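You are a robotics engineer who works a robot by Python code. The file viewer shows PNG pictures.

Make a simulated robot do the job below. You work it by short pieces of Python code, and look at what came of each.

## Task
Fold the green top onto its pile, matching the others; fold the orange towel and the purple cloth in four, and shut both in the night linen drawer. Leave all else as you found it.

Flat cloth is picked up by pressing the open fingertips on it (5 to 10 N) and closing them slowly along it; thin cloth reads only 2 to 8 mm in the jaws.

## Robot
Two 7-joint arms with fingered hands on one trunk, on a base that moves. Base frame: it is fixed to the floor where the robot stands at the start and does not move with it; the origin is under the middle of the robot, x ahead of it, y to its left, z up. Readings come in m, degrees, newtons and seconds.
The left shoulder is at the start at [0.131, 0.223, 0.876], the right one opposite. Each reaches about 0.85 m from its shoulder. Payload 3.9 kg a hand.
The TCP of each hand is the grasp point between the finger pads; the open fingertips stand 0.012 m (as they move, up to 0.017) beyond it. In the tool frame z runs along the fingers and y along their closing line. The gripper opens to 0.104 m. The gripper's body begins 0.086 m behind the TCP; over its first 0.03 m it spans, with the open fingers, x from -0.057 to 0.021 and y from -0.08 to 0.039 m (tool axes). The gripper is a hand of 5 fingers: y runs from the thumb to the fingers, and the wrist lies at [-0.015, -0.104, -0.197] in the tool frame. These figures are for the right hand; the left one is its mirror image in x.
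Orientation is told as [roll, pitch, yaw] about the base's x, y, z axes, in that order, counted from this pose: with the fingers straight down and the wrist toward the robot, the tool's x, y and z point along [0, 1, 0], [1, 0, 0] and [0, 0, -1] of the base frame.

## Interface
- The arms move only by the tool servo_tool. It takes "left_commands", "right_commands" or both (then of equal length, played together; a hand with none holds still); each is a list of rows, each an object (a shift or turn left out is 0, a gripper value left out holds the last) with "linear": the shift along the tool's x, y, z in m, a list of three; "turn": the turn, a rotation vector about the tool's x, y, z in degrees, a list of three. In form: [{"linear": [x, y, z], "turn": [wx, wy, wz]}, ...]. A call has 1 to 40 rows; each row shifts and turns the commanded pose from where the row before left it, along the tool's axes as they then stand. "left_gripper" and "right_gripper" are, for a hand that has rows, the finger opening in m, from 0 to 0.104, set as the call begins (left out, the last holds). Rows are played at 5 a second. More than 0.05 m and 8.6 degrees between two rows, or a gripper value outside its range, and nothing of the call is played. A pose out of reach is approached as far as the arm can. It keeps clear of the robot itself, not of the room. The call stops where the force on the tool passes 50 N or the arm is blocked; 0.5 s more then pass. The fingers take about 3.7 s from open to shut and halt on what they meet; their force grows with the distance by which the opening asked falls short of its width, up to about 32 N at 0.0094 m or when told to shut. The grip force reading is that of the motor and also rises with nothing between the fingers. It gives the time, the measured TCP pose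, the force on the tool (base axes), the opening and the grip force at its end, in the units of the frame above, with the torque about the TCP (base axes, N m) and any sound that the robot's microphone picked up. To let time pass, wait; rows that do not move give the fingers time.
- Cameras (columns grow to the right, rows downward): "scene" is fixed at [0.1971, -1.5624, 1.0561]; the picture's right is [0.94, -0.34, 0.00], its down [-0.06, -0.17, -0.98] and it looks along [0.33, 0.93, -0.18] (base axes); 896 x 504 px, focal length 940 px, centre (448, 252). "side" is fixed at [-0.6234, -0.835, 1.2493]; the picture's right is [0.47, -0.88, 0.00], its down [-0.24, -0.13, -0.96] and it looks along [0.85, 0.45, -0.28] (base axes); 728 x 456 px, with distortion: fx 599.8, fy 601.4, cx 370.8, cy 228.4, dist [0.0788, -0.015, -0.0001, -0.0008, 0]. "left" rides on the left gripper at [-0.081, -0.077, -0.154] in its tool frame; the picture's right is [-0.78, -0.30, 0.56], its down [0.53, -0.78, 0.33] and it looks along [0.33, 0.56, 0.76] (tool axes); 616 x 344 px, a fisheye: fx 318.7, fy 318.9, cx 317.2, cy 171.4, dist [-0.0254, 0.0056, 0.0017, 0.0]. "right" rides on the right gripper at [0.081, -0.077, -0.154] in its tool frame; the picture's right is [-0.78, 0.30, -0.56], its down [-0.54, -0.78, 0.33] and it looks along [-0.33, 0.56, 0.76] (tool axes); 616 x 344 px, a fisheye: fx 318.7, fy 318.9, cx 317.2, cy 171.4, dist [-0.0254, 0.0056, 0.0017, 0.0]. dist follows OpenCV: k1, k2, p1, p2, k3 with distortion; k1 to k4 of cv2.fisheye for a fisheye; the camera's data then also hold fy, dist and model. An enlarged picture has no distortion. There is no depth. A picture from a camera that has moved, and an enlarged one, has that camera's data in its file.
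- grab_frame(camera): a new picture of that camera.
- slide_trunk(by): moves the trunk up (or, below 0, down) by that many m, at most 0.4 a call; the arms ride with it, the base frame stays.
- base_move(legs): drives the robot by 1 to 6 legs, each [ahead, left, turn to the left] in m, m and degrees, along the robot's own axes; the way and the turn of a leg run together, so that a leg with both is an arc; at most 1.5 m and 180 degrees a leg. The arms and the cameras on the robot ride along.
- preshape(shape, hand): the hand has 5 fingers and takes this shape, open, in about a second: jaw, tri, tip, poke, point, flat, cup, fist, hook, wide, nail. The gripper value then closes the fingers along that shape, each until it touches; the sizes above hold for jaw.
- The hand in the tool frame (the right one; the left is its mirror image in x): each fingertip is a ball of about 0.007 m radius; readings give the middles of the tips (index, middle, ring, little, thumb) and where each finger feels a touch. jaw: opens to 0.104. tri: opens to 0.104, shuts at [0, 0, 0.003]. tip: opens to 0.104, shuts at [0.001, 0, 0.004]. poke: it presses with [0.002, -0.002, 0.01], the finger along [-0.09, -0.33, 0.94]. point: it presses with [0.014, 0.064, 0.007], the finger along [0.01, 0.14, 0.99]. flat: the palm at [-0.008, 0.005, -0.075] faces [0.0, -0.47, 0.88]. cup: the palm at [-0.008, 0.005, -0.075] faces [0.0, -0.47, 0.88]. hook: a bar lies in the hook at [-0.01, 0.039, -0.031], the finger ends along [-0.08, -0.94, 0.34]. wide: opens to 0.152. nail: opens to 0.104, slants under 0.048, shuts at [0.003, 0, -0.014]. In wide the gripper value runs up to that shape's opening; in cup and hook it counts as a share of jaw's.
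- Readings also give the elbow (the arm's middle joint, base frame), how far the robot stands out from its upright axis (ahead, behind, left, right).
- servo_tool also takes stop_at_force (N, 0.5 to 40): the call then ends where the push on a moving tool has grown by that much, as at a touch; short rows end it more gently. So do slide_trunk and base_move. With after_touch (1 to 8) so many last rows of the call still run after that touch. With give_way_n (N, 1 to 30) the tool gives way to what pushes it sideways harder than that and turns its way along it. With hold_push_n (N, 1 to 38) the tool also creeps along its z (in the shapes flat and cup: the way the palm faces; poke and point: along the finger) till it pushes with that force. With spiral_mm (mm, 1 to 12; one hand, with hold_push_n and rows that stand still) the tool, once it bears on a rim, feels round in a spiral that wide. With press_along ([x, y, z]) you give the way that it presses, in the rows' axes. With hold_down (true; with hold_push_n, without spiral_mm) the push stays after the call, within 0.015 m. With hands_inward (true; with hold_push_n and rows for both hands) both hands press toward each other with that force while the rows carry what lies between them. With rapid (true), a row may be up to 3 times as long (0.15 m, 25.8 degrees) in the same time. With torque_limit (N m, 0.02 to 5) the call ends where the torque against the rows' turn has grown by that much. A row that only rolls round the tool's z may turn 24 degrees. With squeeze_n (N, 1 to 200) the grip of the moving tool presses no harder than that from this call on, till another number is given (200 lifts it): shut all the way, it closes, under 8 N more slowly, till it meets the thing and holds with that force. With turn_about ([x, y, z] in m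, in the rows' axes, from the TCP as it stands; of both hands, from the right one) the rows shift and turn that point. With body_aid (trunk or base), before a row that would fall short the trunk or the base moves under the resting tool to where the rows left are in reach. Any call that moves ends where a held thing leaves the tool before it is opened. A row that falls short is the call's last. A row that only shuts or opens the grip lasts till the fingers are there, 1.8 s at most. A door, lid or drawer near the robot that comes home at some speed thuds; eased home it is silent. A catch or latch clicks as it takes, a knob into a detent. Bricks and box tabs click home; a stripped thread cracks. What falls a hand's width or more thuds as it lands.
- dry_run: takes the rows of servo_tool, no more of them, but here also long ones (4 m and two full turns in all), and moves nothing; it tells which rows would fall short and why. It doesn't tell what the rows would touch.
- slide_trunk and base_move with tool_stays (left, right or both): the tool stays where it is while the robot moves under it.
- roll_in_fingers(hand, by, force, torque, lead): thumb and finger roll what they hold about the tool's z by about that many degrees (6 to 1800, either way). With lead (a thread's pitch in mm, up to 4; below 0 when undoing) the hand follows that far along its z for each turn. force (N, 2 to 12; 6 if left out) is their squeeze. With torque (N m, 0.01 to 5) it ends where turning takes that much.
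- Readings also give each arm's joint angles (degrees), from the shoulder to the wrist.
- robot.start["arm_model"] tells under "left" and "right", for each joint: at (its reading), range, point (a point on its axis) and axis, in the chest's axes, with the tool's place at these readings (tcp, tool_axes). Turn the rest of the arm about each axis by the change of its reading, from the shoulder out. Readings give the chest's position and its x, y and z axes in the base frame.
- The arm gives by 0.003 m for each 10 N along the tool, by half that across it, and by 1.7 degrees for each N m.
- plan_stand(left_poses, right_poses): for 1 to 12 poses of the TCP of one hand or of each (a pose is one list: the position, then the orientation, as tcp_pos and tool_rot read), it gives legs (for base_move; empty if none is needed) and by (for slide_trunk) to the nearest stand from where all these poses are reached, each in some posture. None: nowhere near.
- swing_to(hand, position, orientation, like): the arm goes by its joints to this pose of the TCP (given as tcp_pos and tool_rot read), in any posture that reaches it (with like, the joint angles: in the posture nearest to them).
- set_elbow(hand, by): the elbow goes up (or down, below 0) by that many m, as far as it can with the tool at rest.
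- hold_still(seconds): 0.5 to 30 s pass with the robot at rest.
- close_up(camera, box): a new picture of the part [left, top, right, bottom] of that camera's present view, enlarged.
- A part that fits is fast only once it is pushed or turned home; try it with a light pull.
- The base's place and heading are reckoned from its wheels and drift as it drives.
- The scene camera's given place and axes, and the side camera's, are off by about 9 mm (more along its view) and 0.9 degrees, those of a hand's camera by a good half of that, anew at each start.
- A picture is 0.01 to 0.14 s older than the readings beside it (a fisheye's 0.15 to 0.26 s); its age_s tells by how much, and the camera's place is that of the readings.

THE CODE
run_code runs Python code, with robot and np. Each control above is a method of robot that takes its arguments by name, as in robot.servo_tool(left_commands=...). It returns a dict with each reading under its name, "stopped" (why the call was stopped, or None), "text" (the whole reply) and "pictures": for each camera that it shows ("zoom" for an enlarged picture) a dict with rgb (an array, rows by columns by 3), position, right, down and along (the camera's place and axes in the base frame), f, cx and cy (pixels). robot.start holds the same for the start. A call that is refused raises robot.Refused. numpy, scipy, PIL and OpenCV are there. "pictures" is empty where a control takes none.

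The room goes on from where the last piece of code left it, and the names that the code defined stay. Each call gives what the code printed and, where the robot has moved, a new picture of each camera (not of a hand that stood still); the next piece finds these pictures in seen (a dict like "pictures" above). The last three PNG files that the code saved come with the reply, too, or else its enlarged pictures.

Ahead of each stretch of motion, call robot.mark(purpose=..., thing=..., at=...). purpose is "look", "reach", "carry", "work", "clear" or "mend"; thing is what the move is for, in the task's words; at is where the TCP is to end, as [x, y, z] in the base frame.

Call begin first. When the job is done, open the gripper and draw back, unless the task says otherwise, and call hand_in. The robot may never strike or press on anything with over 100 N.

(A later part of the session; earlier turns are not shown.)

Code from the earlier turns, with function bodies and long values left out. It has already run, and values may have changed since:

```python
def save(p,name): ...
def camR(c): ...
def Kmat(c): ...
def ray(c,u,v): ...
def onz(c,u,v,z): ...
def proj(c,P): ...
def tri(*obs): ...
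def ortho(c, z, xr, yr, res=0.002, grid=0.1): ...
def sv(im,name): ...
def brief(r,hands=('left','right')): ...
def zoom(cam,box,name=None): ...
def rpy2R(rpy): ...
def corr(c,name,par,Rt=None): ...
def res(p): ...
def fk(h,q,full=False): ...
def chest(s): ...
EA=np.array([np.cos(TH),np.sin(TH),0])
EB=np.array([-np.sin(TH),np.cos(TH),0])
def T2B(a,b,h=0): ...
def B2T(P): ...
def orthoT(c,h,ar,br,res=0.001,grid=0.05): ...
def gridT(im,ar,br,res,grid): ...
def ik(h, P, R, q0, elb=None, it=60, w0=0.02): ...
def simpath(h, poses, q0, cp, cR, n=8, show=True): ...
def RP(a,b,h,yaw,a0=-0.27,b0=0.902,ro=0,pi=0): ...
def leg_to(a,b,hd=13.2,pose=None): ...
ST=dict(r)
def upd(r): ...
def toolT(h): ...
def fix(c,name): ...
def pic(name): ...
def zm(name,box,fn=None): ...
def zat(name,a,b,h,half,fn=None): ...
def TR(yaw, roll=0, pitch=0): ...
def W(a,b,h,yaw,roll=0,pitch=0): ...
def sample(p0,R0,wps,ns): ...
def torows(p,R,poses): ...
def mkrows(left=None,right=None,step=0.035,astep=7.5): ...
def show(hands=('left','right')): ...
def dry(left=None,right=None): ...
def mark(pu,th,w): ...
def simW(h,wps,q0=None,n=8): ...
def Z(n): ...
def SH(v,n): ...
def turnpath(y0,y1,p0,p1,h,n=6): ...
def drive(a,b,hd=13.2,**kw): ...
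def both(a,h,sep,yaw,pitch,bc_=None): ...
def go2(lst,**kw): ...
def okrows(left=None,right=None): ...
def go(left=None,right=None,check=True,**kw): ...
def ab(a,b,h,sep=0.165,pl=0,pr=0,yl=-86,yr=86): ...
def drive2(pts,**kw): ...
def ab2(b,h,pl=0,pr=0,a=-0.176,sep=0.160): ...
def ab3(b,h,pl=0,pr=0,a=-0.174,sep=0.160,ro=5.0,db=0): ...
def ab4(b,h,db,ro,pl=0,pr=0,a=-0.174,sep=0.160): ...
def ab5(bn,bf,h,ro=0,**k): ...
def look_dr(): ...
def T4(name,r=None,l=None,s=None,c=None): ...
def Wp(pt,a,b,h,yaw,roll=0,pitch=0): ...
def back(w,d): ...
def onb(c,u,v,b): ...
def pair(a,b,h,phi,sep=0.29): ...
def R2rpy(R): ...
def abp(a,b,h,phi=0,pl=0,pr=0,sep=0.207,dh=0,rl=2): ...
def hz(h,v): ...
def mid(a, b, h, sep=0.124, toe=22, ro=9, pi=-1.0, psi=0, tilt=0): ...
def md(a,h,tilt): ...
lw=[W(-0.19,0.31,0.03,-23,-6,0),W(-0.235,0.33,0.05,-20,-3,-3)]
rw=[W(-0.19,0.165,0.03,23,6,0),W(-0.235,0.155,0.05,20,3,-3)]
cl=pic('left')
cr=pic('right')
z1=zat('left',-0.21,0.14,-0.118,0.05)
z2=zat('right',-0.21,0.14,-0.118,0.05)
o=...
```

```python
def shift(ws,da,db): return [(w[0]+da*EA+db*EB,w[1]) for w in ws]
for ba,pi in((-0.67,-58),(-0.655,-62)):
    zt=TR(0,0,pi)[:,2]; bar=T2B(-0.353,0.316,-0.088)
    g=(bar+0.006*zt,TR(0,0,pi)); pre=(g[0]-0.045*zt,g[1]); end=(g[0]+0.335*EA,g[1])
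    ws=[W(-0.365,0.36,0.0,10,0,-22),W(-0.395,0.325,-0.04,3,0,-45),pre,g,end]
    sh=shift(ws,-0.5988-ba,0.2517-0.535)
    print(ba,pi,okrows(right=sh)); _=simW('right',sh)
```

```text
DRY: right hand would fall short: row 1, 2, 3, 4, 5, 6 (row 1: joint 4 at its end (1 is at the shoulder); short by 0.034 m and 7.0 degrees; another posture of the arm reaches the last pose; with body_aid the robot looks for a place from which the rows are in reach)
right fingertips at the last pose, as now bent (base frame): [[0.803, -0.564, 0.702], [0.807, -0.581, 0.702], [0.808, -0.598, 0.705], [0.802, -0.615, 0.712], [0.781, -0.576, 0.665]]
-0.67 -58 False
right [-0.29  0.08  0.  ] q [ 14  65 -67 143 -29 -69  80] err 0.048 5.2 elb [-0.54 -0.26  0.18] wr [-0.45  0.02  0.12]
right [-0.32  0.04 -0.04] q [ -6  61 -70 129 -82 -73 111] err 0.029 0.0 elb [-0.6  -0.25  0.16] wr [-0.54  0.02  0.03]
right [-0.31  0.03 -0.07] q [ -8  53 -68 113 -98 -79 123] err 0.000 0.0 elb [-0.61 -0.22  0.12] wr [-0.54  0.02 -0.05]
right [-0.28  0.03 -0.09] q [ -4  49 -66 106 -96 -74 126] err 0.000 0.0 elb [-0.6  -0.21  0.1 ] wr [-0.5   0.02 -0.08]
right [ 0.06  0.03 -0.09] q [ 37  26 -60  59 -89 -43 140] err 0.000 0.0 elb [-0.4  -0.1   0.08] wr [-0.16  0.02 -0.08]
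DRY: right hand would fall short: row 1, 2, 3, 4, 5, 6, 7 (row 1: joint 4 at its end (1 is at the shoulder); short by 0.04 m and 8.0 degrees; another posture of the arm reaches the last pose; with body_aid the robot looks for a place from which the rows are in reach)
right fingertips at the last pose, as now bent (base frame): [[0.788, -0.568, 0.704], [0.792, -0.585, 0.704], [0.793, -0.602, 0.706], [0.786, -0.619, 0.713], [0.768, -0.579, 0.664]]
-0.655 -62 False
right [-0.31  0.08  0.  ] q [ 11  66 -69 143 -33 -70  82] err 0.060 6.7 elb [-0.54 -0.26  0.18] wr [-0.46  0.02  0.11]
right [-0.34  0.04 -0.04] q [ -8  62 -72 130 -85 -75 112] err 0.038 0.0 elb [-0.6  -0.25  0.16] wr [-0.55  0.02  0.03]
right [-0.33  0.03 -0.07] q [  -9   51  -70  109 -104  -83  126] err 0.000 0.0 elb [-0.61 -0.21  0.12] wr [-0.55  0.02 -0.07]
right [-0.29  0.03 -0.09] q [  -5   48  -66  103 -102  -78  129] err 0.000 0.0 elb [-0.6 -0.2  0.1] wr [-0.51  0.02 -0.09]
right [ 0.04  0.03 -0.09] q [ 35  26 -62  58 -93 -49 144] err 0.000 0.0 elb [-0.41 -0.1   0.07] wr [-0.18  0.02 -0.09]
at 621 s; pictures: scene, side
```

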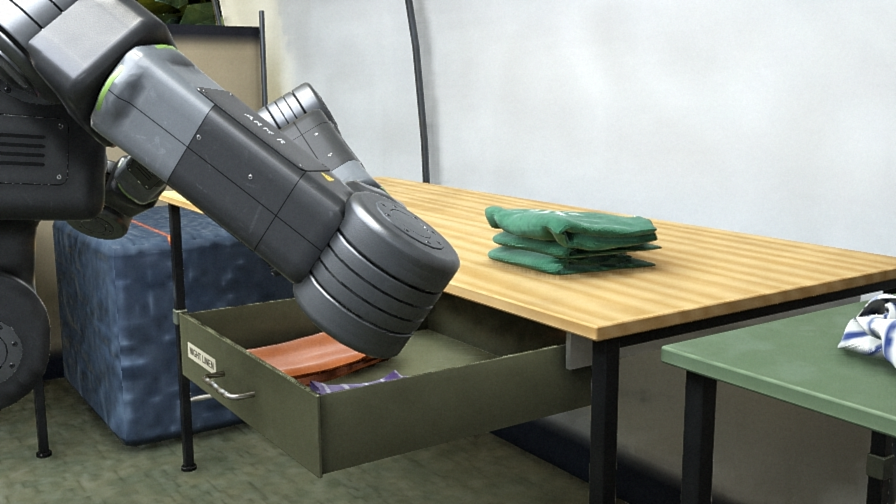

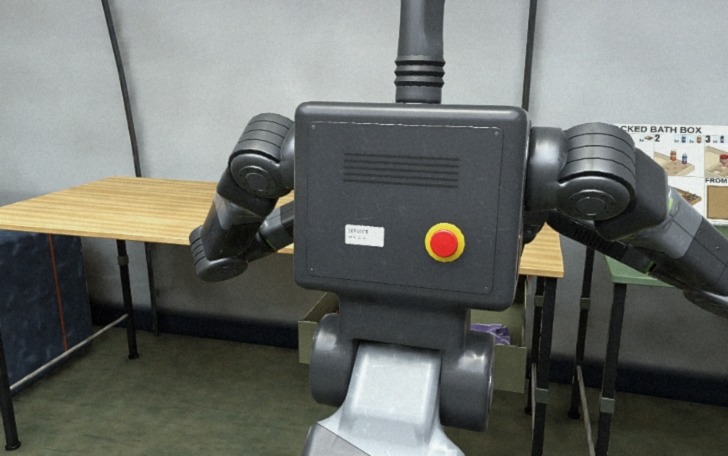

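```python
for ba,pi in((-0.715,-58),(-0.73,-56)):
    zt=TR(0,0,pi)[:,2]; bar=T2B(-0.353,0.316,-0.088)
    g=(bar+0.006*zt,TR(0,0,pi)); pre=(g[0]-0.042*zt,g[1]); end=(g[0]+0.34*EA,g[1])
    ws=[W(-0.368,0.38,-0.005,12,0,-16),W(-0.39,0.335,-0.05,4,0,-40),pre,g,end]
    sh=shift(ws,-0.5988-ba,0.2517-0.535)
    print(ba,pi,okrows(right=sh)); _=simW('right',sh)
```

```text
-0.715 -58 True
right [-0.25  0.1  -0.01] q [ 25  57 -65 143  -8 -71  70] err 0.004 0.0 elb [-0.49 -0.24  0.15] wr [-0.4   0.05  0.16]
right [-0.27  0.05 -0.05] q [  1  59 -66 129 -67 -65 104] err 0.000 0.0 elb [-0.57 -0.24  0.15] wr [-0.48  0.02  0.03]
right [-0.27  0.03 -0.07] q [ -3  51 -66 111 -93 -74 123] err 0.000 0.0 elb [-0.59 -0.22  0.11] wr [-0.49  0.02 -0.05]
right [-0.23  0.03 -0.09] q [  1  47 -64 104 -92 -69 126] err 0.000 0.0 elb [-0.58 -0.2   0.1 ] wr [-0.45  0.02 -0.08]
right [ 0.11  0.03 -0.09] q [ 45  18 -65  40 -94 -42 152] err 0.000 0.0 elb [-0.36 -0.06  0.09] wr [-0.11  0.02 -0.08]
-0.73 -56 True
right [-0.24  0.1  -0.01] q [ 27  57 -63 141  -6 -70  69] err 0.000 0.0 elb [-0.49 -0.24  0.15] wr [-0.39  0.05  0.16]
right [-0.26  0.05 -0.05] q [  2  58 -64 128 -65 -63 103] err 0.000 0.0 elb [-0.57 -0.24  0.14] wr [-0.46  0.02  0.03]
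right [-0.25  0.03 -0.07] q [ -2  51 -64 112 -89 -70 121] err 0.000 0.0 elb [-0.58 -0.22  0.11] wr [-0.47  0.02 -0.04]
right [-0.22  0.03 -0.09] q [  2  47 -62 105 -89 -66 124] err 0.000 0.0 elb [-0.57 -0.2   0.1 ] wr [-0.44  0.02 -0.07]
right [ 0.12  0.03 -0.09] q [ 48  16 -65  36 -95 -39 154] err 0.000 0.0 elb [-0.34 -0.05  0.1 ] wr [-0.1   0.02 -0.07]
at 621 s; pictures: scene, side
```

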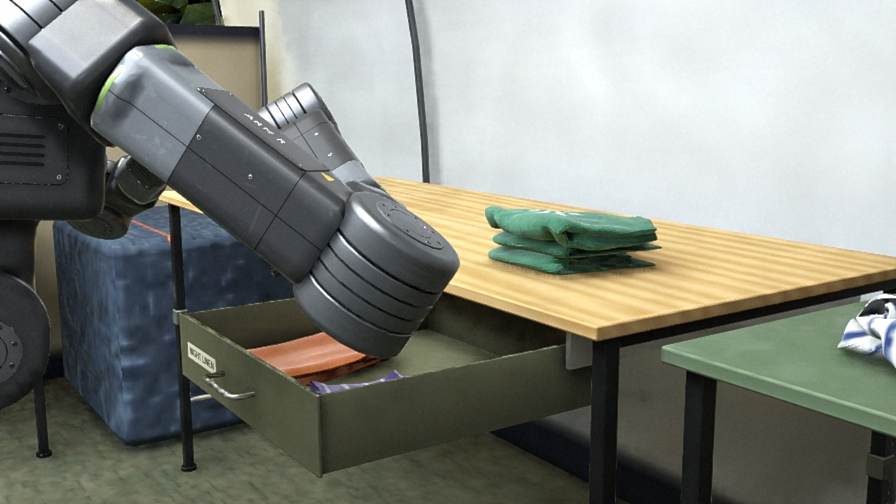

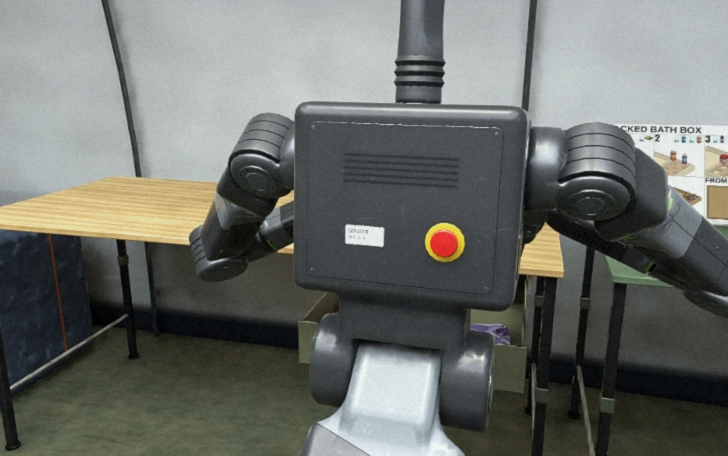

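```python
print(B2T(np.zeros(3)))
pi=-58; zt=TR(0,0,pi)[:,2]; bar=T2B(-0.353,0.316,-0.088)
g=(bar+0.004*zt,TR(0,0,pi)); pre=(g[0]-0.045*zt,g[1])
mark('reach','night linen drawer',g)
drive(-0.726,0.535)
go(right=[W(-0.372,0.38,-0.003,12,0,-16),W(-0.394,0.335,-0.045,4,0,-40),pre],rg=0.026,step=0.028)
cr=pic('right'); cl=pic('left')
o=np.hstack([orthoT(cl,-0.088,(-0.42,-0.26),(0.16,0.44),0.0006,0.02),orthoT(cr,-0.088,(-0.42,-0.26),(0.16,0.44),0.0006,0.02)]); sv(o,'a.png')
zc=zat('scene',-0.35,0.31,-0.08,0.15,'b.png')
```

```text
[-0.5808  0.771  -0.7767]
base [-0.7198  0.5367] 13.7 None
t=626.3 stop=None
  right T [-0.388   0.3154 -0.0663] rpy [  0.2 -58.1  -0.1] F [1.1, -0.3, -2.0] w 0.0256 ff 0.1 elb [-0.7   0.06  0.12] q [ -1  52 -68 112 -92 -76 122]
at 626 s; pictures: scene, right, left, side, a.png, b.png
```

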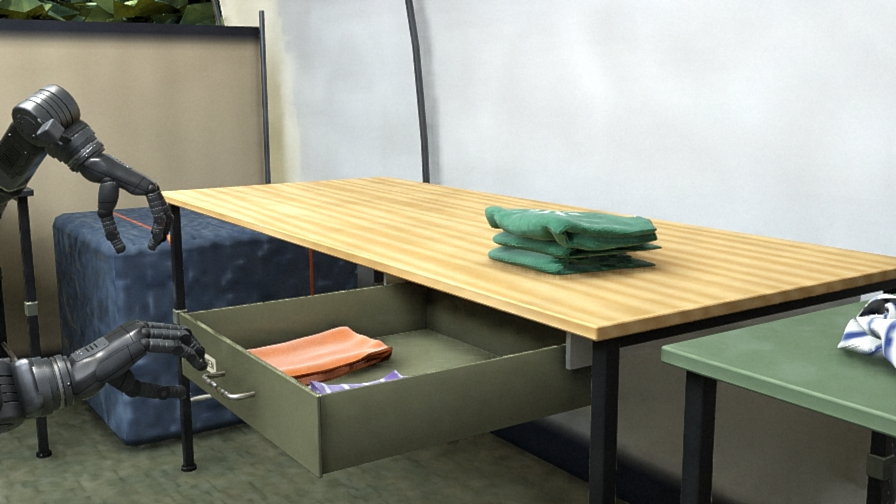

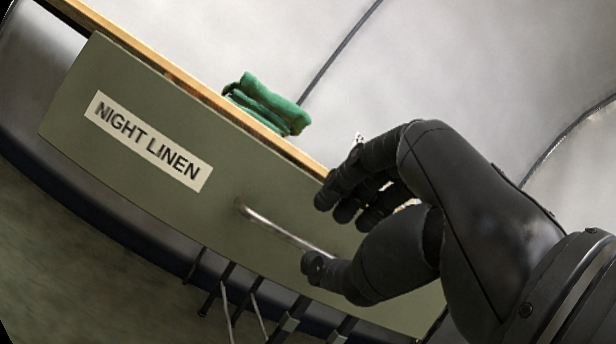

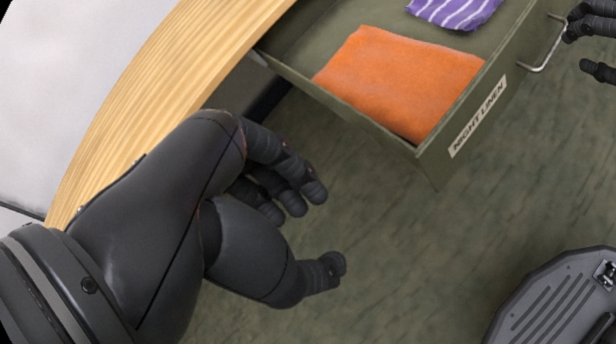

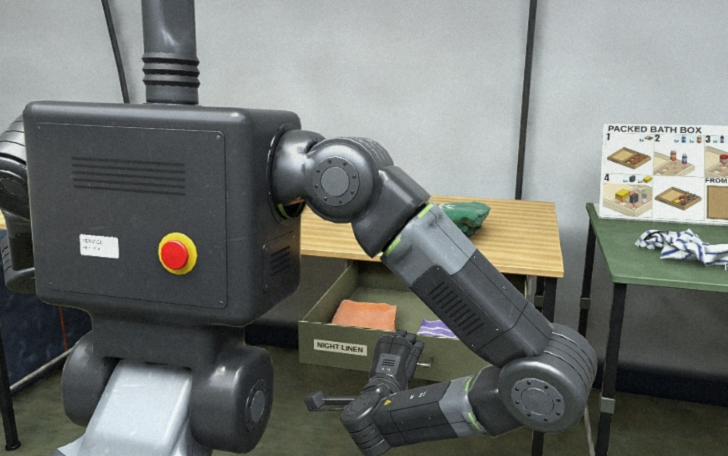

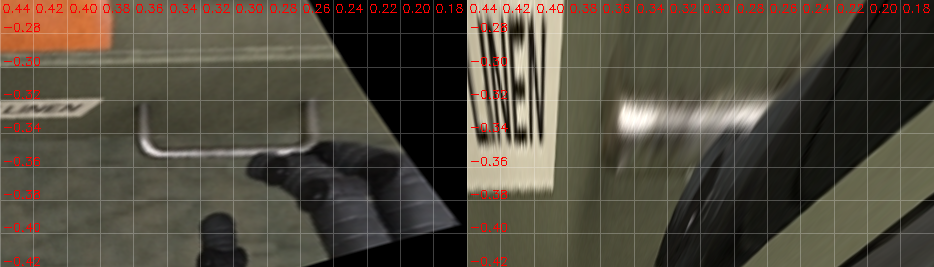

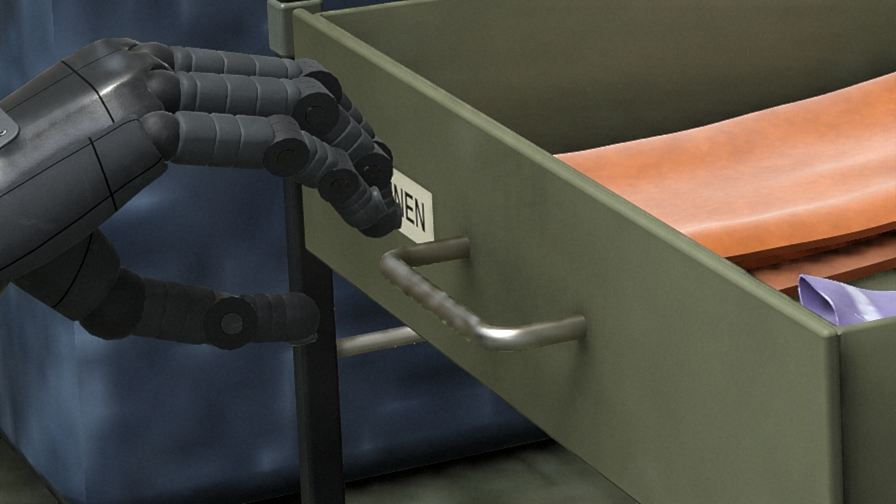

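```python
bar=T2B(-0.352,0.316,-0.0875); g=(bar+0.003*zt,TR(0,0,pi))
go(right=[g],step=0.012,quiet=True)
upd(robot.servo_tool(right_commands=Z(5),right_gripper=0.0)); show(['right'])
mark('work','night linen drawer',(g[0]+0.333*EA,g[1]))
go(right=[(g[0]+0.02*EA,g[1])],step=0.007)
go(right=[(g[0]+0.295*EA,g[1])],step=0.016)
r=go(right=[(g[0]+0.345*EA,g[1])],step=0.004,stop_at_force=12)
print(r['text'][:900])
```

```text
t=629.6 stop=None
  right T [-0.3469  0.3149 -0.09  ] rpy [ -1.1 -58.1   0.9] F [5.0, 0.2, -1.4] w 0.0 ff 32.0 elb [-0.68  0.08  0.1 ] q [  3  48 -66 104 -90 -71 124]
t=630.6 stop=None
  right T [-0.3358  0.3157 -0.0899] rpy [ -0.8 -57.7   0.2] F [-6.3, -3.8, -1.5] w 0.0 ff 32.6 elb [-0.68  0.08  0.1 ] q [  4  47 -65 104 -89 -70 124]
  !! right short by 0.006 t: 630.6
left_tcp_pos: [0.249, -0.101, 0.8276]
left_tool_rot: [-3.0, -3.0, -6.1]
left_contact_force: [0.0, -0.2, -0.3]
left_moment: [0.01, -0.02, 0.02]
left_grip_width: 0.0313
left_finger_force: 0.0
left_shape: jaw
left_fingertips: [[-0.0058, 0.0221, 0.0041], [0.0118, 0.0219, 0.0044], [0.0261, 0.0218, -0.0001], [0.0416, 0.0254, -0.0126], [0.0003, -0.023, 0.0032]]
left_joint angles: [39.5, 38.2, -5
t=634.6 stop=None
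  right T [-0.0539  0.3218 -0.0935] rpy [  1.1 -57.6  -0.3] F [-6.8, 0.6, -3.9] w 0.0 ff 32.4 elb [-0.51  0.18  0.08] q [ 39  26 -63  57 -86 -44 141]
  !! right short by 0.007 t: 634.6
left_tcp_pos: [0.2509, -0.1, 0.8267]
left_tool_rot: [-3.0, -2.9, -6.1]
left_contact_force: [-0.1, -0.2, -0.2]
left_moment: [0.0, -0.03, 0.02]
left_grip_width: 0.0313
left_finger_force: 0.1
left_shape: jaw
left_fingertips: [[-0.0058, 0.0221, 0.0041], [0.0118, 0.0219, 0.0044], [0.0261, 0.0218, -0.0001], [0.0416, 0.0254, -0.0126], [0.0003, -0.023, 0.0032]]
left_joint angles: [39.6, 38.2, -53
t=637.6 stop=None
  right T [-0.0058  0.3207 -0.093 ] rpy [  1.  -57.9  -0.6] F [-9.1, 7.6, -10.8] w 0.0 ff 32.0 elb [-0.47  0.23  0.1 ] q [ 46  18 -66  39 -92 -42 153]
  !! right short by 0.006 t: 637.6
left_tcp_pos: [0.2508, -0.0993, 0.8266]
left_tool_rot: [-3.1, -2.9, -6.1]
left_contact_force: [0.0, -0.3, -0.2]
left_moment: [0.01, -0.01, 0.02]
left_grip_width: 0.0313
left_finger_force: 0.1
left_shape: jaw
left_fingertips: [[-0.0058, 0.0221, 0.0041], [0.0118, 0.0219, 0.0044], [0.0261, 0.0218, -0.0001], [0.0416, 0.0254, -0.0126], [0.0003, -0.023, 0.0032]]
left_joint angles: [39.6, 38.2, 
t: 637.6
left_tcp_pos: [0.2508, -0.0993, 0.8266]
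left_tool_rot: [-3.1, -2.9, -6.1]
left_contact_force: [0.0, -0.3, -0.2]
left_moment: [0.01, -0.01, 0.02]
left_grip_width: 0.0313
left_finger_force: 0.1
left_shape: jaw
left_fingertips: [[-0.0058, 0.0221, 0.0041], [0.0118, 0.0219, 0.0044], [0.0261, 0.0218, -0.0001], [0.0416, 0.0254, -0.0126], [0.0003, -0.023, 0.0032]]
left_joint angles: [39.6, 38.2, -53.6, 140.6, 24.9, -91.9, 53.1]
left_elbow: [0.014, 0.183, 0.892]
right_tcp_pos: [0.6626, -0.3071, 0.6837]
right_tool_rot: [1.0, -57.9, 12.6]
right_contact_force: [-9.1, 7.6, -10.8]
right_moment: [0.05, -0.56, 0.06]
right_grip_width: 0.0
right_finger_force: 32.0
right_shape: jaw
right_fingertips: [[0.0063, -0.0002, 0.0031], [-0.0086, -0.0019, 0.0007], [-0.0266, -0.0004, -0.0018], [-0.042, 0.0026, -0.0117], [-0.0003, -0.0049, 0.0029]]
right_touch: [-, -, -, [-0.0412, -0.0002, -0.0146], [0.0002,
at 638 s; pictures: scene, right, side
```

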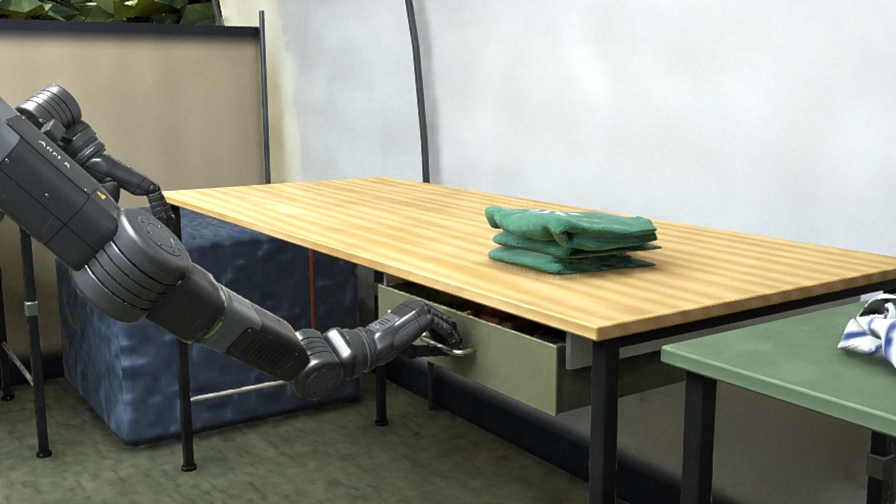

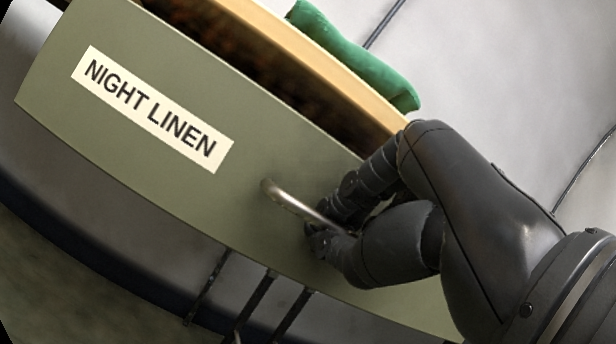

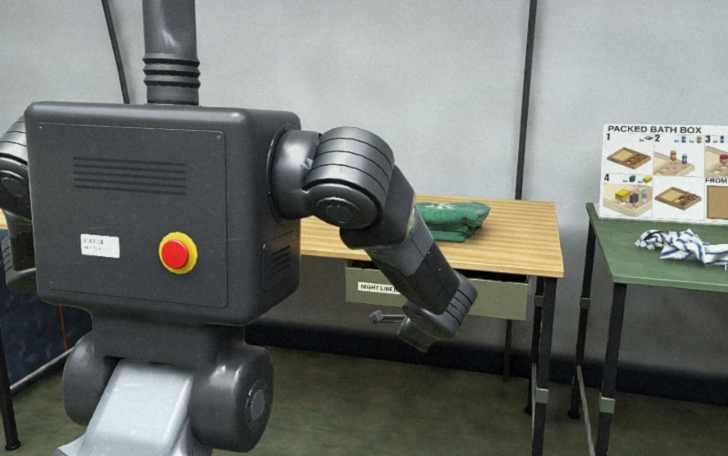

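```python
import inspect
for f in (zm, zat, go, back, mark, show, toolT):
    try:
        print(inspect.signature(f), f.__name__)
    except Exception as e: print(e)
from PIL import Image
s0=robot.start['pictures']
p1=robot.grab_frame(camera='scene')['pictures']['scene']
p2=robot.grab_frame(camera='side')['pictures']['side']
Image.fromarray(np.vstack([s0['scene']['rgb'],p1['rgb']]).astype(np.uint8)).save('cmp_scene.png')
Image.fromarray(np.vstack([s0['side']['rgb'],p2['rgb']]).astype(np.uint8)).save('cmp_side.png')
show()
```

```text
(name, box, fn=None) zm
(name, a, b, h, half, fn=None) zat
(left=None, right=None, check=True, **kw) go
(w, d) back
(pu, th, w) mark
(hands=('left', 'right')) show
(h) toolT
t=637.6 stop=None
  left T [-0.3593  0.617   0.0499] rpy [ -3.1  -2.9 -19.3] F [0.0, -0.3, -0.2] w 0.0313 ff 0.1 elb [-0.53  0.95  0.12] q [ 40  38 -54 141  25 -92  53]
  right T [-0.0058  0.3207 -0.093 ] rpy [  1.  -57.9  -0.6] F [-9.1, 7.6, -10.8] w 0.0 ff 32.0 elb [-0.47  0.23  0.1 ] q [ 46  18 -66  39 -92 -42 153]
at 638 s; pictures: cmp_scene.png, cmp_side.png
```

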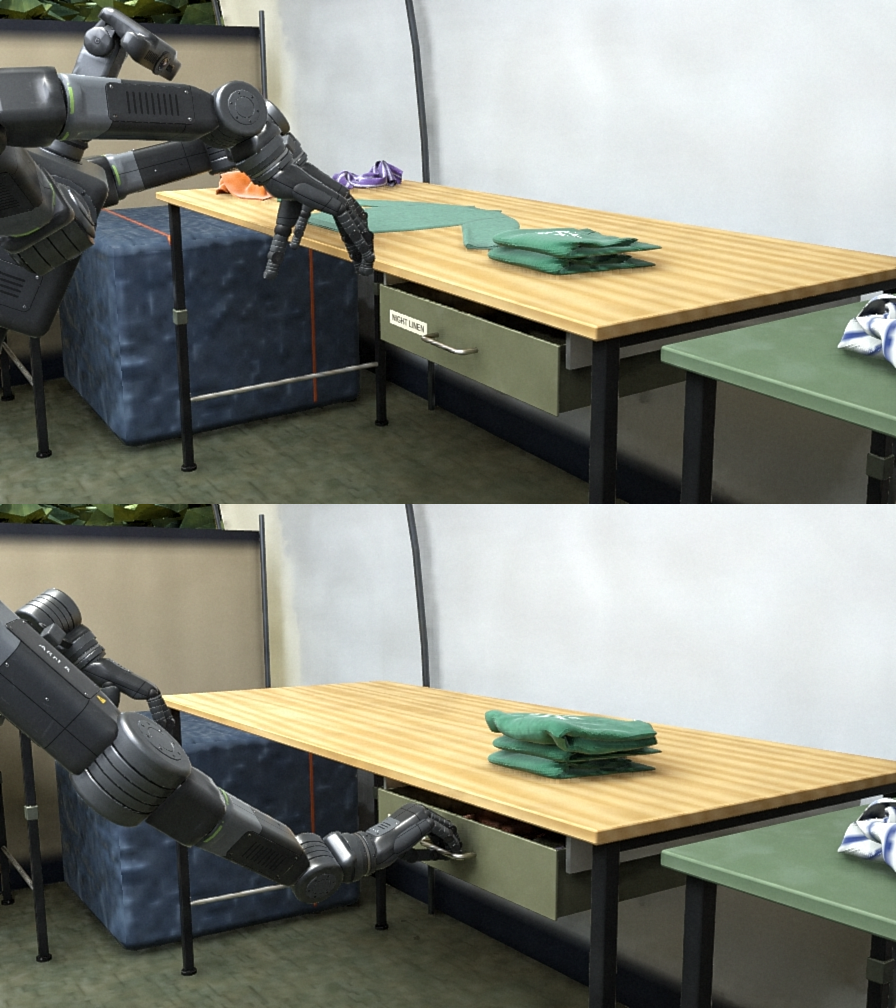

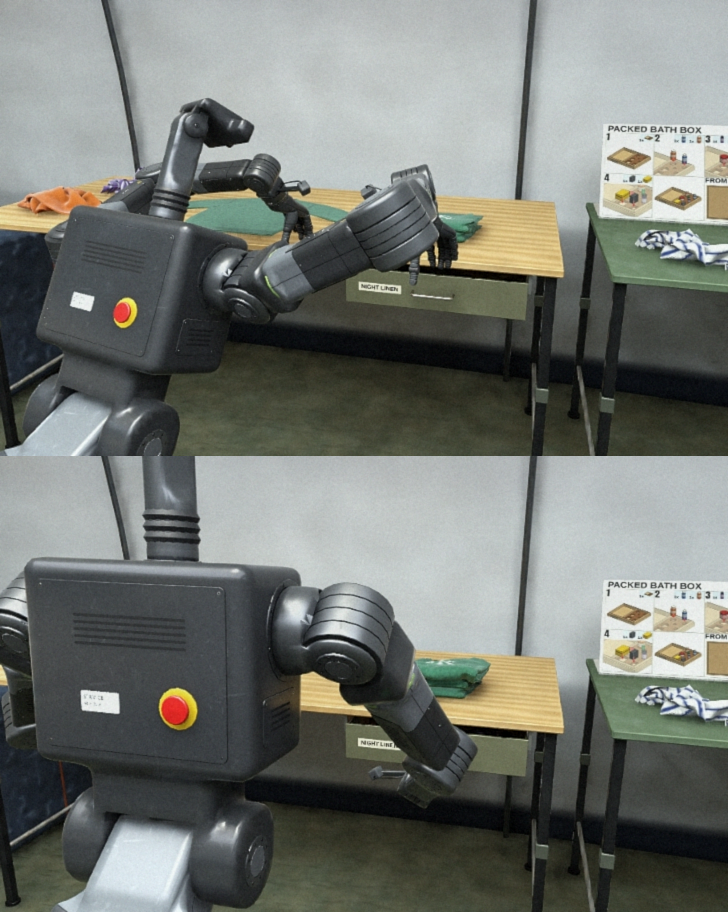

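```python
a=s0['scene']['rgb'].astype(np.uint8); b=p1['rgb'].astype(np.uint8)
import cv2
ca=cv2.resize(a[300:430,500:620],None,fx=6,fy=6,interpolation=cv2.INTER_CUBIC)
cb=cv2.resize(b[300:430,500:620],None,fx=6,fy=6,interpolation=cv2.INTER_CUBIC)
Image.fromarray(np.hstack([ca,cb])).save('edge.png')
for nm,im in (('start',a),('now',b)):
    prof=im[375:405,548:570].astype(float).mean((0,2))
    print(nm,np.round(prof).astype(int))
    prof=im[300:330,372:390].astype(float).mean((0,2))
    print(nm,'left',np.round(prof).astype(int))
# px per mm along a
def prj(P,c):
    d=np.array(P)-np.array(c['position'])
    return np.array([c['cx']+c['f']*d@np.array(c['right'])/(d@np.array(c['along'])),c['cy']+c['f']*d@np.array(c['down'])/(d@np.array(c['along']))])
print(prj(T2B(0,0.08,-0.1),p1),prj(T2B(-0.01,0.08,-0.1),p1))
```

```text
start [106 106 107 107 107 107 108 110 109  85  54  36  32  35  36  36  35  36  37  37  37  36]
start left [ 35  37  26  13  14  13   5  36  97 113 110 108 109 108 109 108 106 118]
now [111 111 112 113 113 114 115  96  58  41  31  32  33  34  35  37  38  39  39  39  39  37]
now left [ 65  70  60  56  54  63  94 126 123 119 119 119 120 121 119 121 134 131]
[564.5739 386.235 ] [558.4467 387.6165]
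at 638 s; pictures: edge.png
```

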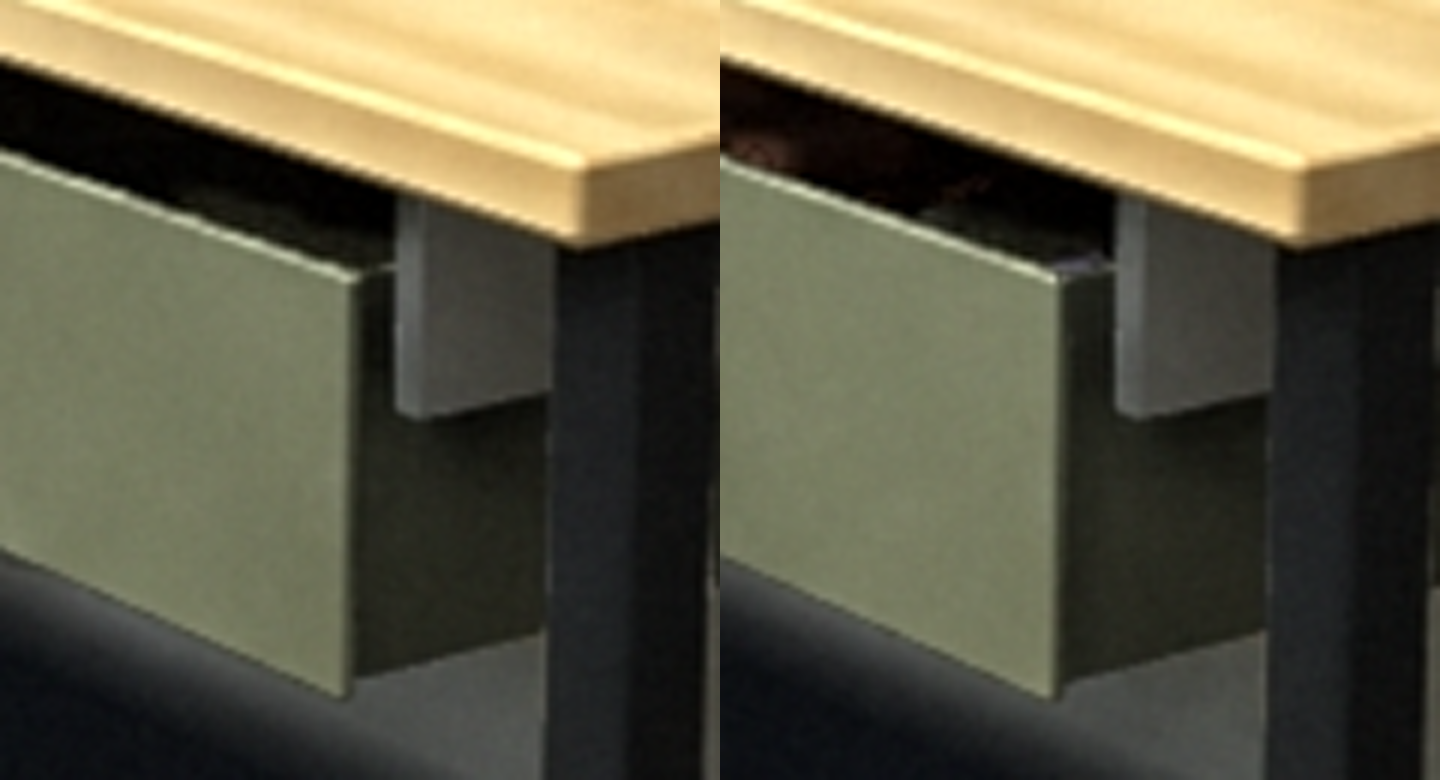

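```python
w=(g[0]+0.351*EA,g[1])
mark('work','night linen drawer',w)
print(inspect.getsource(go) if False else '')
r=go(right=[w],step=0.002,stop_at_force=8)
p1=robot.grab_frame(camera='scene')['pictures']['scene']
b=p1['rgb'].astype(np.uint8)
for nm,im in (('start',a),('now',b)):
    prof=im[375:405,548:570].astype(float).mean((0,2))
    print(nm,np.round(prof).astype(int))
print(r['text'][:600] if isinstance(r,dict) else r)
```

```text
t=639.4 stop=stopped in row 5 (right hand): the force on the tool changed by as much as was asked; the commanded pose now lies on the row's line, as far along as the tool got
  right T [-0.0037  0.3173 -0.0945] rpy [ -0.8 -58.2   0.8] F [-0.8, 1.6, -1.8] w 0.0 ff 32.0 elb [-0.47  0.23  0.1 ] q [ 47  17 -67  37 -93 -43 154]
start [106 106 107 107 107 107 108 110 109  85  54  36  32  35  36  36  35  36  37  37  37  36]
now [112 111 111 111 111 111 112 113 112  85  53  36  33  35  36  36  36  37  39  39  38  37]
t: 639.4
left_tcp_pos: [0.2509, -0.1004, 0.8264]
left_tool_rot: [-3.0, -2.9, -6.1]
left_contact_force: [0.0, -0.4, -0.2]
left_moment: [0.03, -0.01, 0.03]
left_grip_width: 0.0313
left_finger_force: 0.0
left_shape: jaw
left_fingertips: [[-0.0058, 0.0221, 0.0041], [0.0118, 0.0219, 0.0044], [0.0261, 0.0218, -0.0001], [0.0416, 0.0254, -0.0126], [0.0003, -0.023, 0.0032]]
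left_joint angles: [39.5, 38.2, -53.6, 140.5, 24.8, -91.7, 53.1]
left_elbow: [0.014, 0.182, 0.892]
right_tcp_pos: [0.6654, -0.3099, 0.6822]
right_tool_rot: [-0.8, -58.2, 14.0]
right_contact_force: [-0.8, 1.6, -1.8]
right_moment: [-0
at 639 s; pictures: scene, side
```

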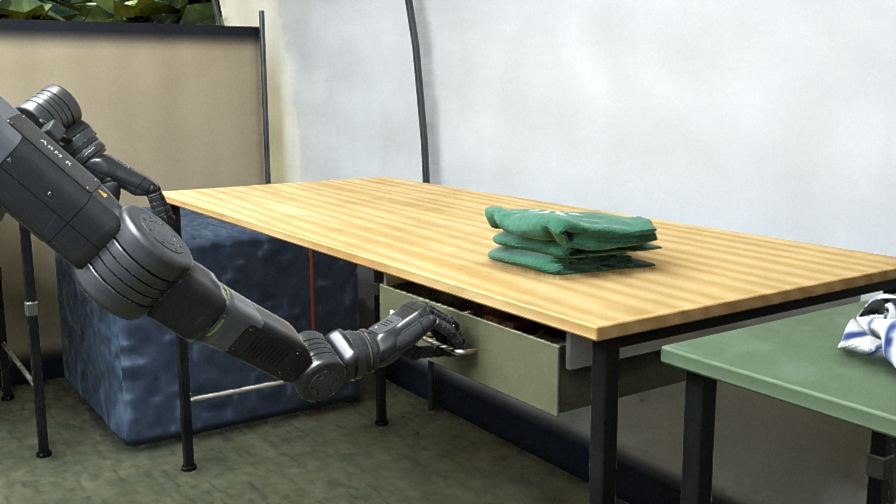

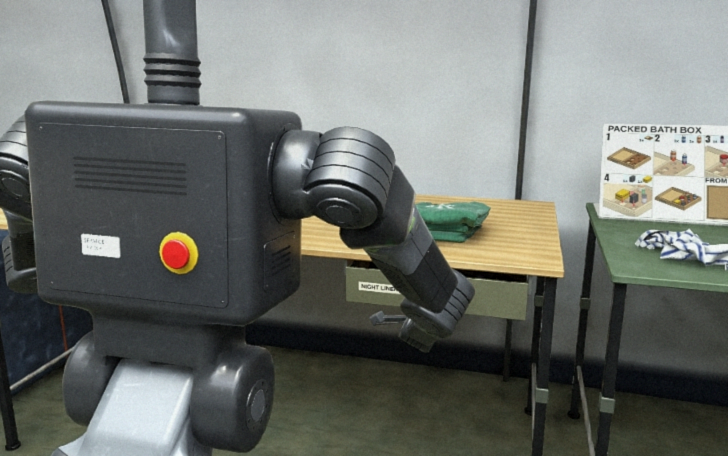

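```python
zm('scene',[370,270,510,380],'h1.png')
pr=robot.grab_frame(camera='right')['pictures']['right']
Image.fromarray(cv2.resize(pr['rgb'].astype(np.uint8),None,fx=2,fy=2,interpolation=cv2.INTER_CUBIC)).save('h2.png')
print(r['right_fingertips'], [ (k,r[k]) for k in r if 'touch' in k or 'feel' in k])
print(r['text'][600:])
print(B2T(g[0]))
```

```text
[[0.0053, 0.001, 0.003], [-0.0086, -0.0019, 0.0007], [-0.0266, -0.0004, -0.0018], [-0.0417, 0.0041, -0.0123], [-0.0002, -0.0049, 0.0011]] [('right_touch', [None, None, None, [-0.0439, 0.0005, -0.014], [0.001, -0.0073, -0.0184]])]
.02, -0.39, 0.2]
right_grip_width: 0.0
right_finger_force: 32.0
right_shape: jaw
right_fingertips: [[0.0053, 0.001, 0.003], [-0.0086, -0.0019, 0.0007], [-0.0266, -0.0004, -0.0018], [-0.0417, 0.0041, -0.0123], [-0.0002, -0.0049, 0.0011]]
right_touch: [-, -, -, [-0.0439, 0.0005, -0.014], [0.001, -0.0073, -0.0184]]
right_joint angles: [46.9, 17.3, -67.3, 37.1, -93.2, -42.9, 153.9]
right_elbow: [0.236, -0.501, 0.873]
right joints allow a turn about the tool's z of: [300.0, -130.0]
trunk travel left (down, up): [-0.226, 0.165]
robot x, y, heading: [-0.0816, -0.2598, 13.6]
stands out: [0.73, 0.4, 0.49, 0.38]
chest position: [-0.0808, -0.2649, 1.1104]
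chest axes: [[0.9677, 0.2313, -0.1005], [-0.2325, 0.9726, -0.0001], [0.0978, 0.0235, 0.9949]]
heard: thud
stopped in row 5 (right hand): the force on the tool changed by as much as was asked; the commanded pose now lies on the row's line, as far along as the tool got
[-0.3495  0.316  -0.0891]
at 639 s; pictures: h1.png, h2.png
```

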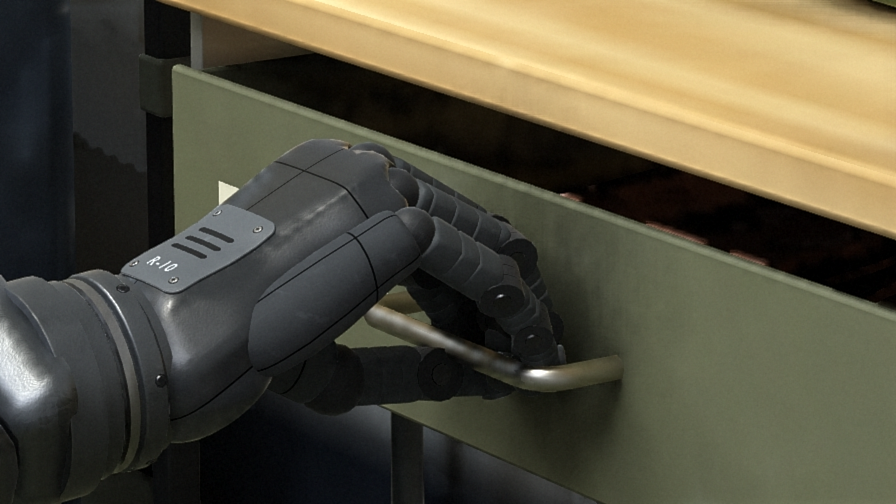

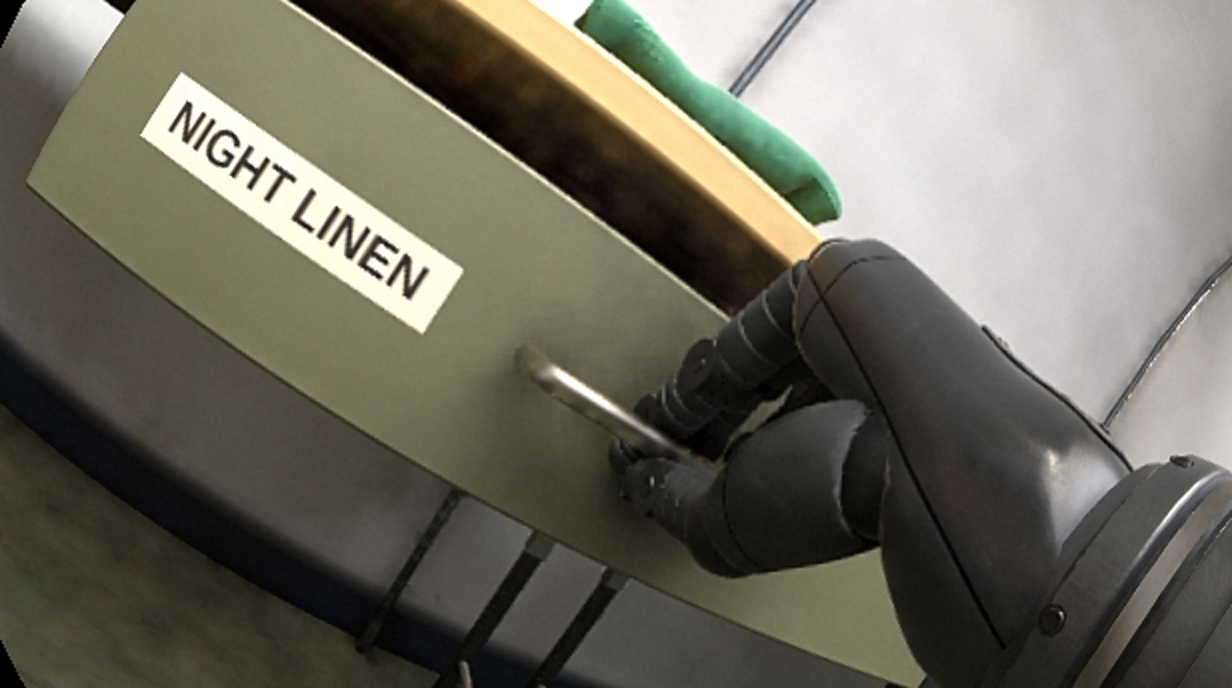

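```python
pT,_=B2T(np.array(r['right_tcp_pos'])),None
wend=W(-0.20,0.317,0.0,0,0,-50)
mark('clear','night linen drawer',wend)
rows=[{'linear':[0,0,-d],'turn':[0,0,0]} for d in (0,0.0015,0.003,0.0035,0.004)]
r=upd(robot.servo_tool(right_commands=rows,right_gripper=0.028))
print(r if not isinstance(r,dict) else (r['right_fingertips'],r['right_touch'],r['right_grip_width'],r['right_contact_force'],r['stopped']))
show()
zm('scene',[370,270,510,380],'h1.png')
```

```text
([[0.0063, 0.0254, 0.0049], [-0.0108, 0.0259, 0.0046], [-0.0274, 0.0221, 0.0001], [-0.043, 0.0225, -0.0118], [0.0, -0.0217, 0.0028]], [[0.0101, 0.0252, 0.0127], [-0.0091, 0.0322, 0.0105], None, None, None], 0.0304, [-8.6, -2.7, -4.5], None)
t=641.7 stop=None
  left T [-0.3601  0.6162  0.0502] rpy [ -3.   -2.9 -19.3] F [0.1, -0.2, -0.4] w 0.0313 ff 0.1 elb [-0.53  0.95  0.12] q [ 40  38 -54 140  25 -92  53]
  right T [-0.0166  0.316  -0.0882] rpy [ -0.3 -58.1   0.3] F [-8.6, -2.7, -4.5] w 0.0304 ff 0.1 elb [-0.48  0.21  0.09] q [ 44  21 -65  45 -90 -42 148]
at 642 s; pictures: scene, right, side, h1.png
```

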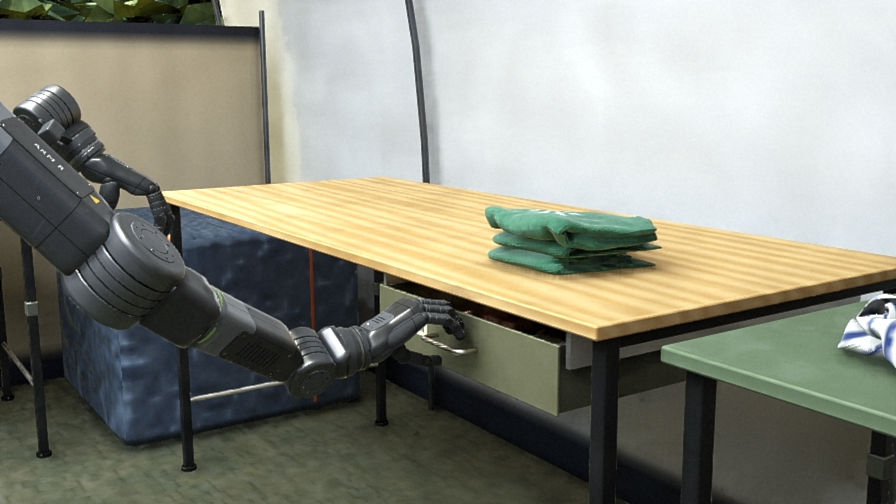

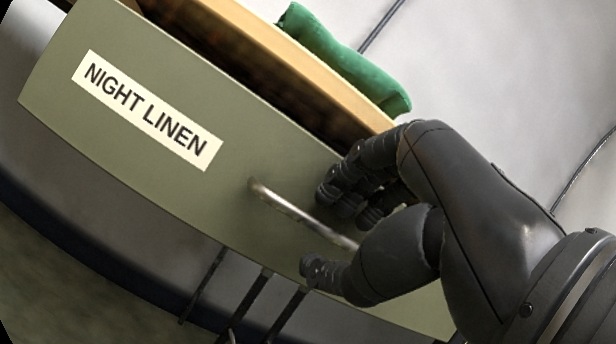

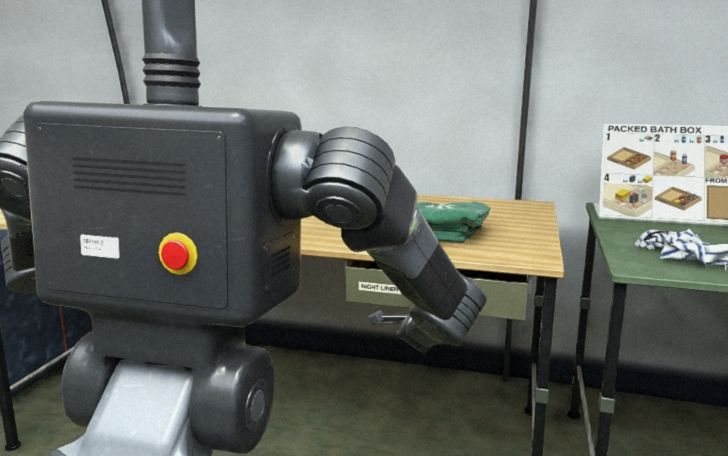

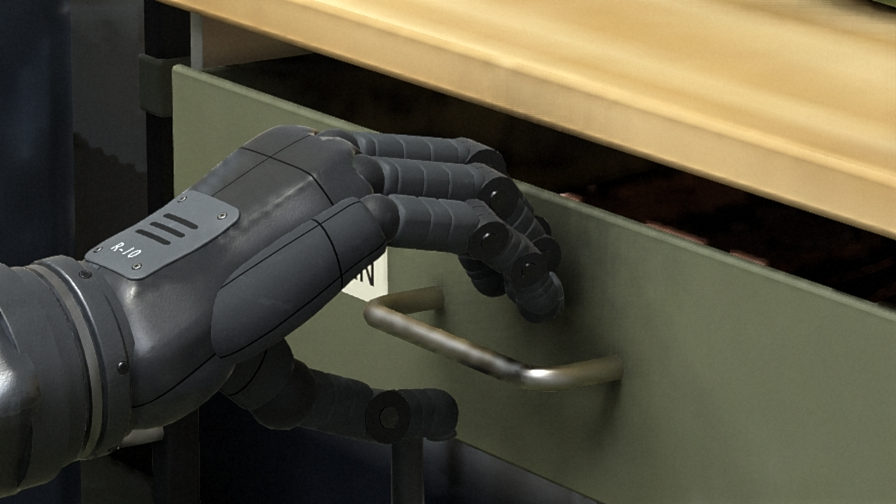

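```python
w0=W(-0.0166,0.316,-0.0882,0,0,-58)
w1=back(w0,0.06)
wend=W(-0.20,0.316,0.01,0,0,-55)
print(B2T(w1[0]))
mark('clear','night linen drawer',wend)
rows=[{'linear':[0,0,-d],'turn':[0,0,0]} for d in (0.008,0.015,0.022,0.028,0.03,0.03,0.028,0.022,0.015,0.008,0.003,0,0)]
d=robot.dry_run(right_commands=rows)
print(d['text'][:300])
still=[{'linear':[0,0,0],'turn':[0,0,0]} for _ in rows]
r=upd(robot.servo_tool(right_commands=rows,left_commands=still,right_gripper=0.1,left_gripper=0.1))
show()
b=robot.grab_frame(camera='scene')['pictures']['scene']['rgb'].astype(np.uint8)
for nm,im in (('start',a),('now',b)):
    print(nm,np.round(im[375:405,548:570].astype(float).mean((0,2))).astype(int))
zm('scene',[460,180,690,310],'pile1.png')
zm('side',[395,180,515,255],'pile2.png')
```

```text
[-0.0675  0.316  -0.0564]
every row is in reach
right fingertips at the last pose, as now bent (base frame): [[0.498, -0.344, 0.82], [0.502, -0.361, 0.821], [0.5, -0.378, 0.82], [0.494, -0.395, 0.828], [0.474, -0.356, 0.781]]
t=645.3 stop=None
  left T [-0.3603  0.6158  0.0504] rpy [ -3.   -2.9 -19.3] F [0.1, -0.4, -0.2] w 0.0961 ff 0.1 elb [-0.53  0.95  0.12] q [ 40  38 -54 140  25 -92  53]
  right T [-0.1918  0.3163  0.0252] rpy [ -0.3 -58.3   0.1] F [0.8, -0.3, -1.9] w 0.0975 ff 0.1 elb [-0.61  0.08  0.11] q [ 21  48 -54 110 -65 -54 106]
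start [106 106 107 107 107 107 108 110 109  85  54  36  32  35  36  36  35  36  37  37  37  36]
now [110 110 110 109 109 109 110 112 111  85  53  36  32  35  37  37  36  37  38  38  37  37]
at 645 s; pictures: scene, right, left, side, pile1.png, pile2.png
```

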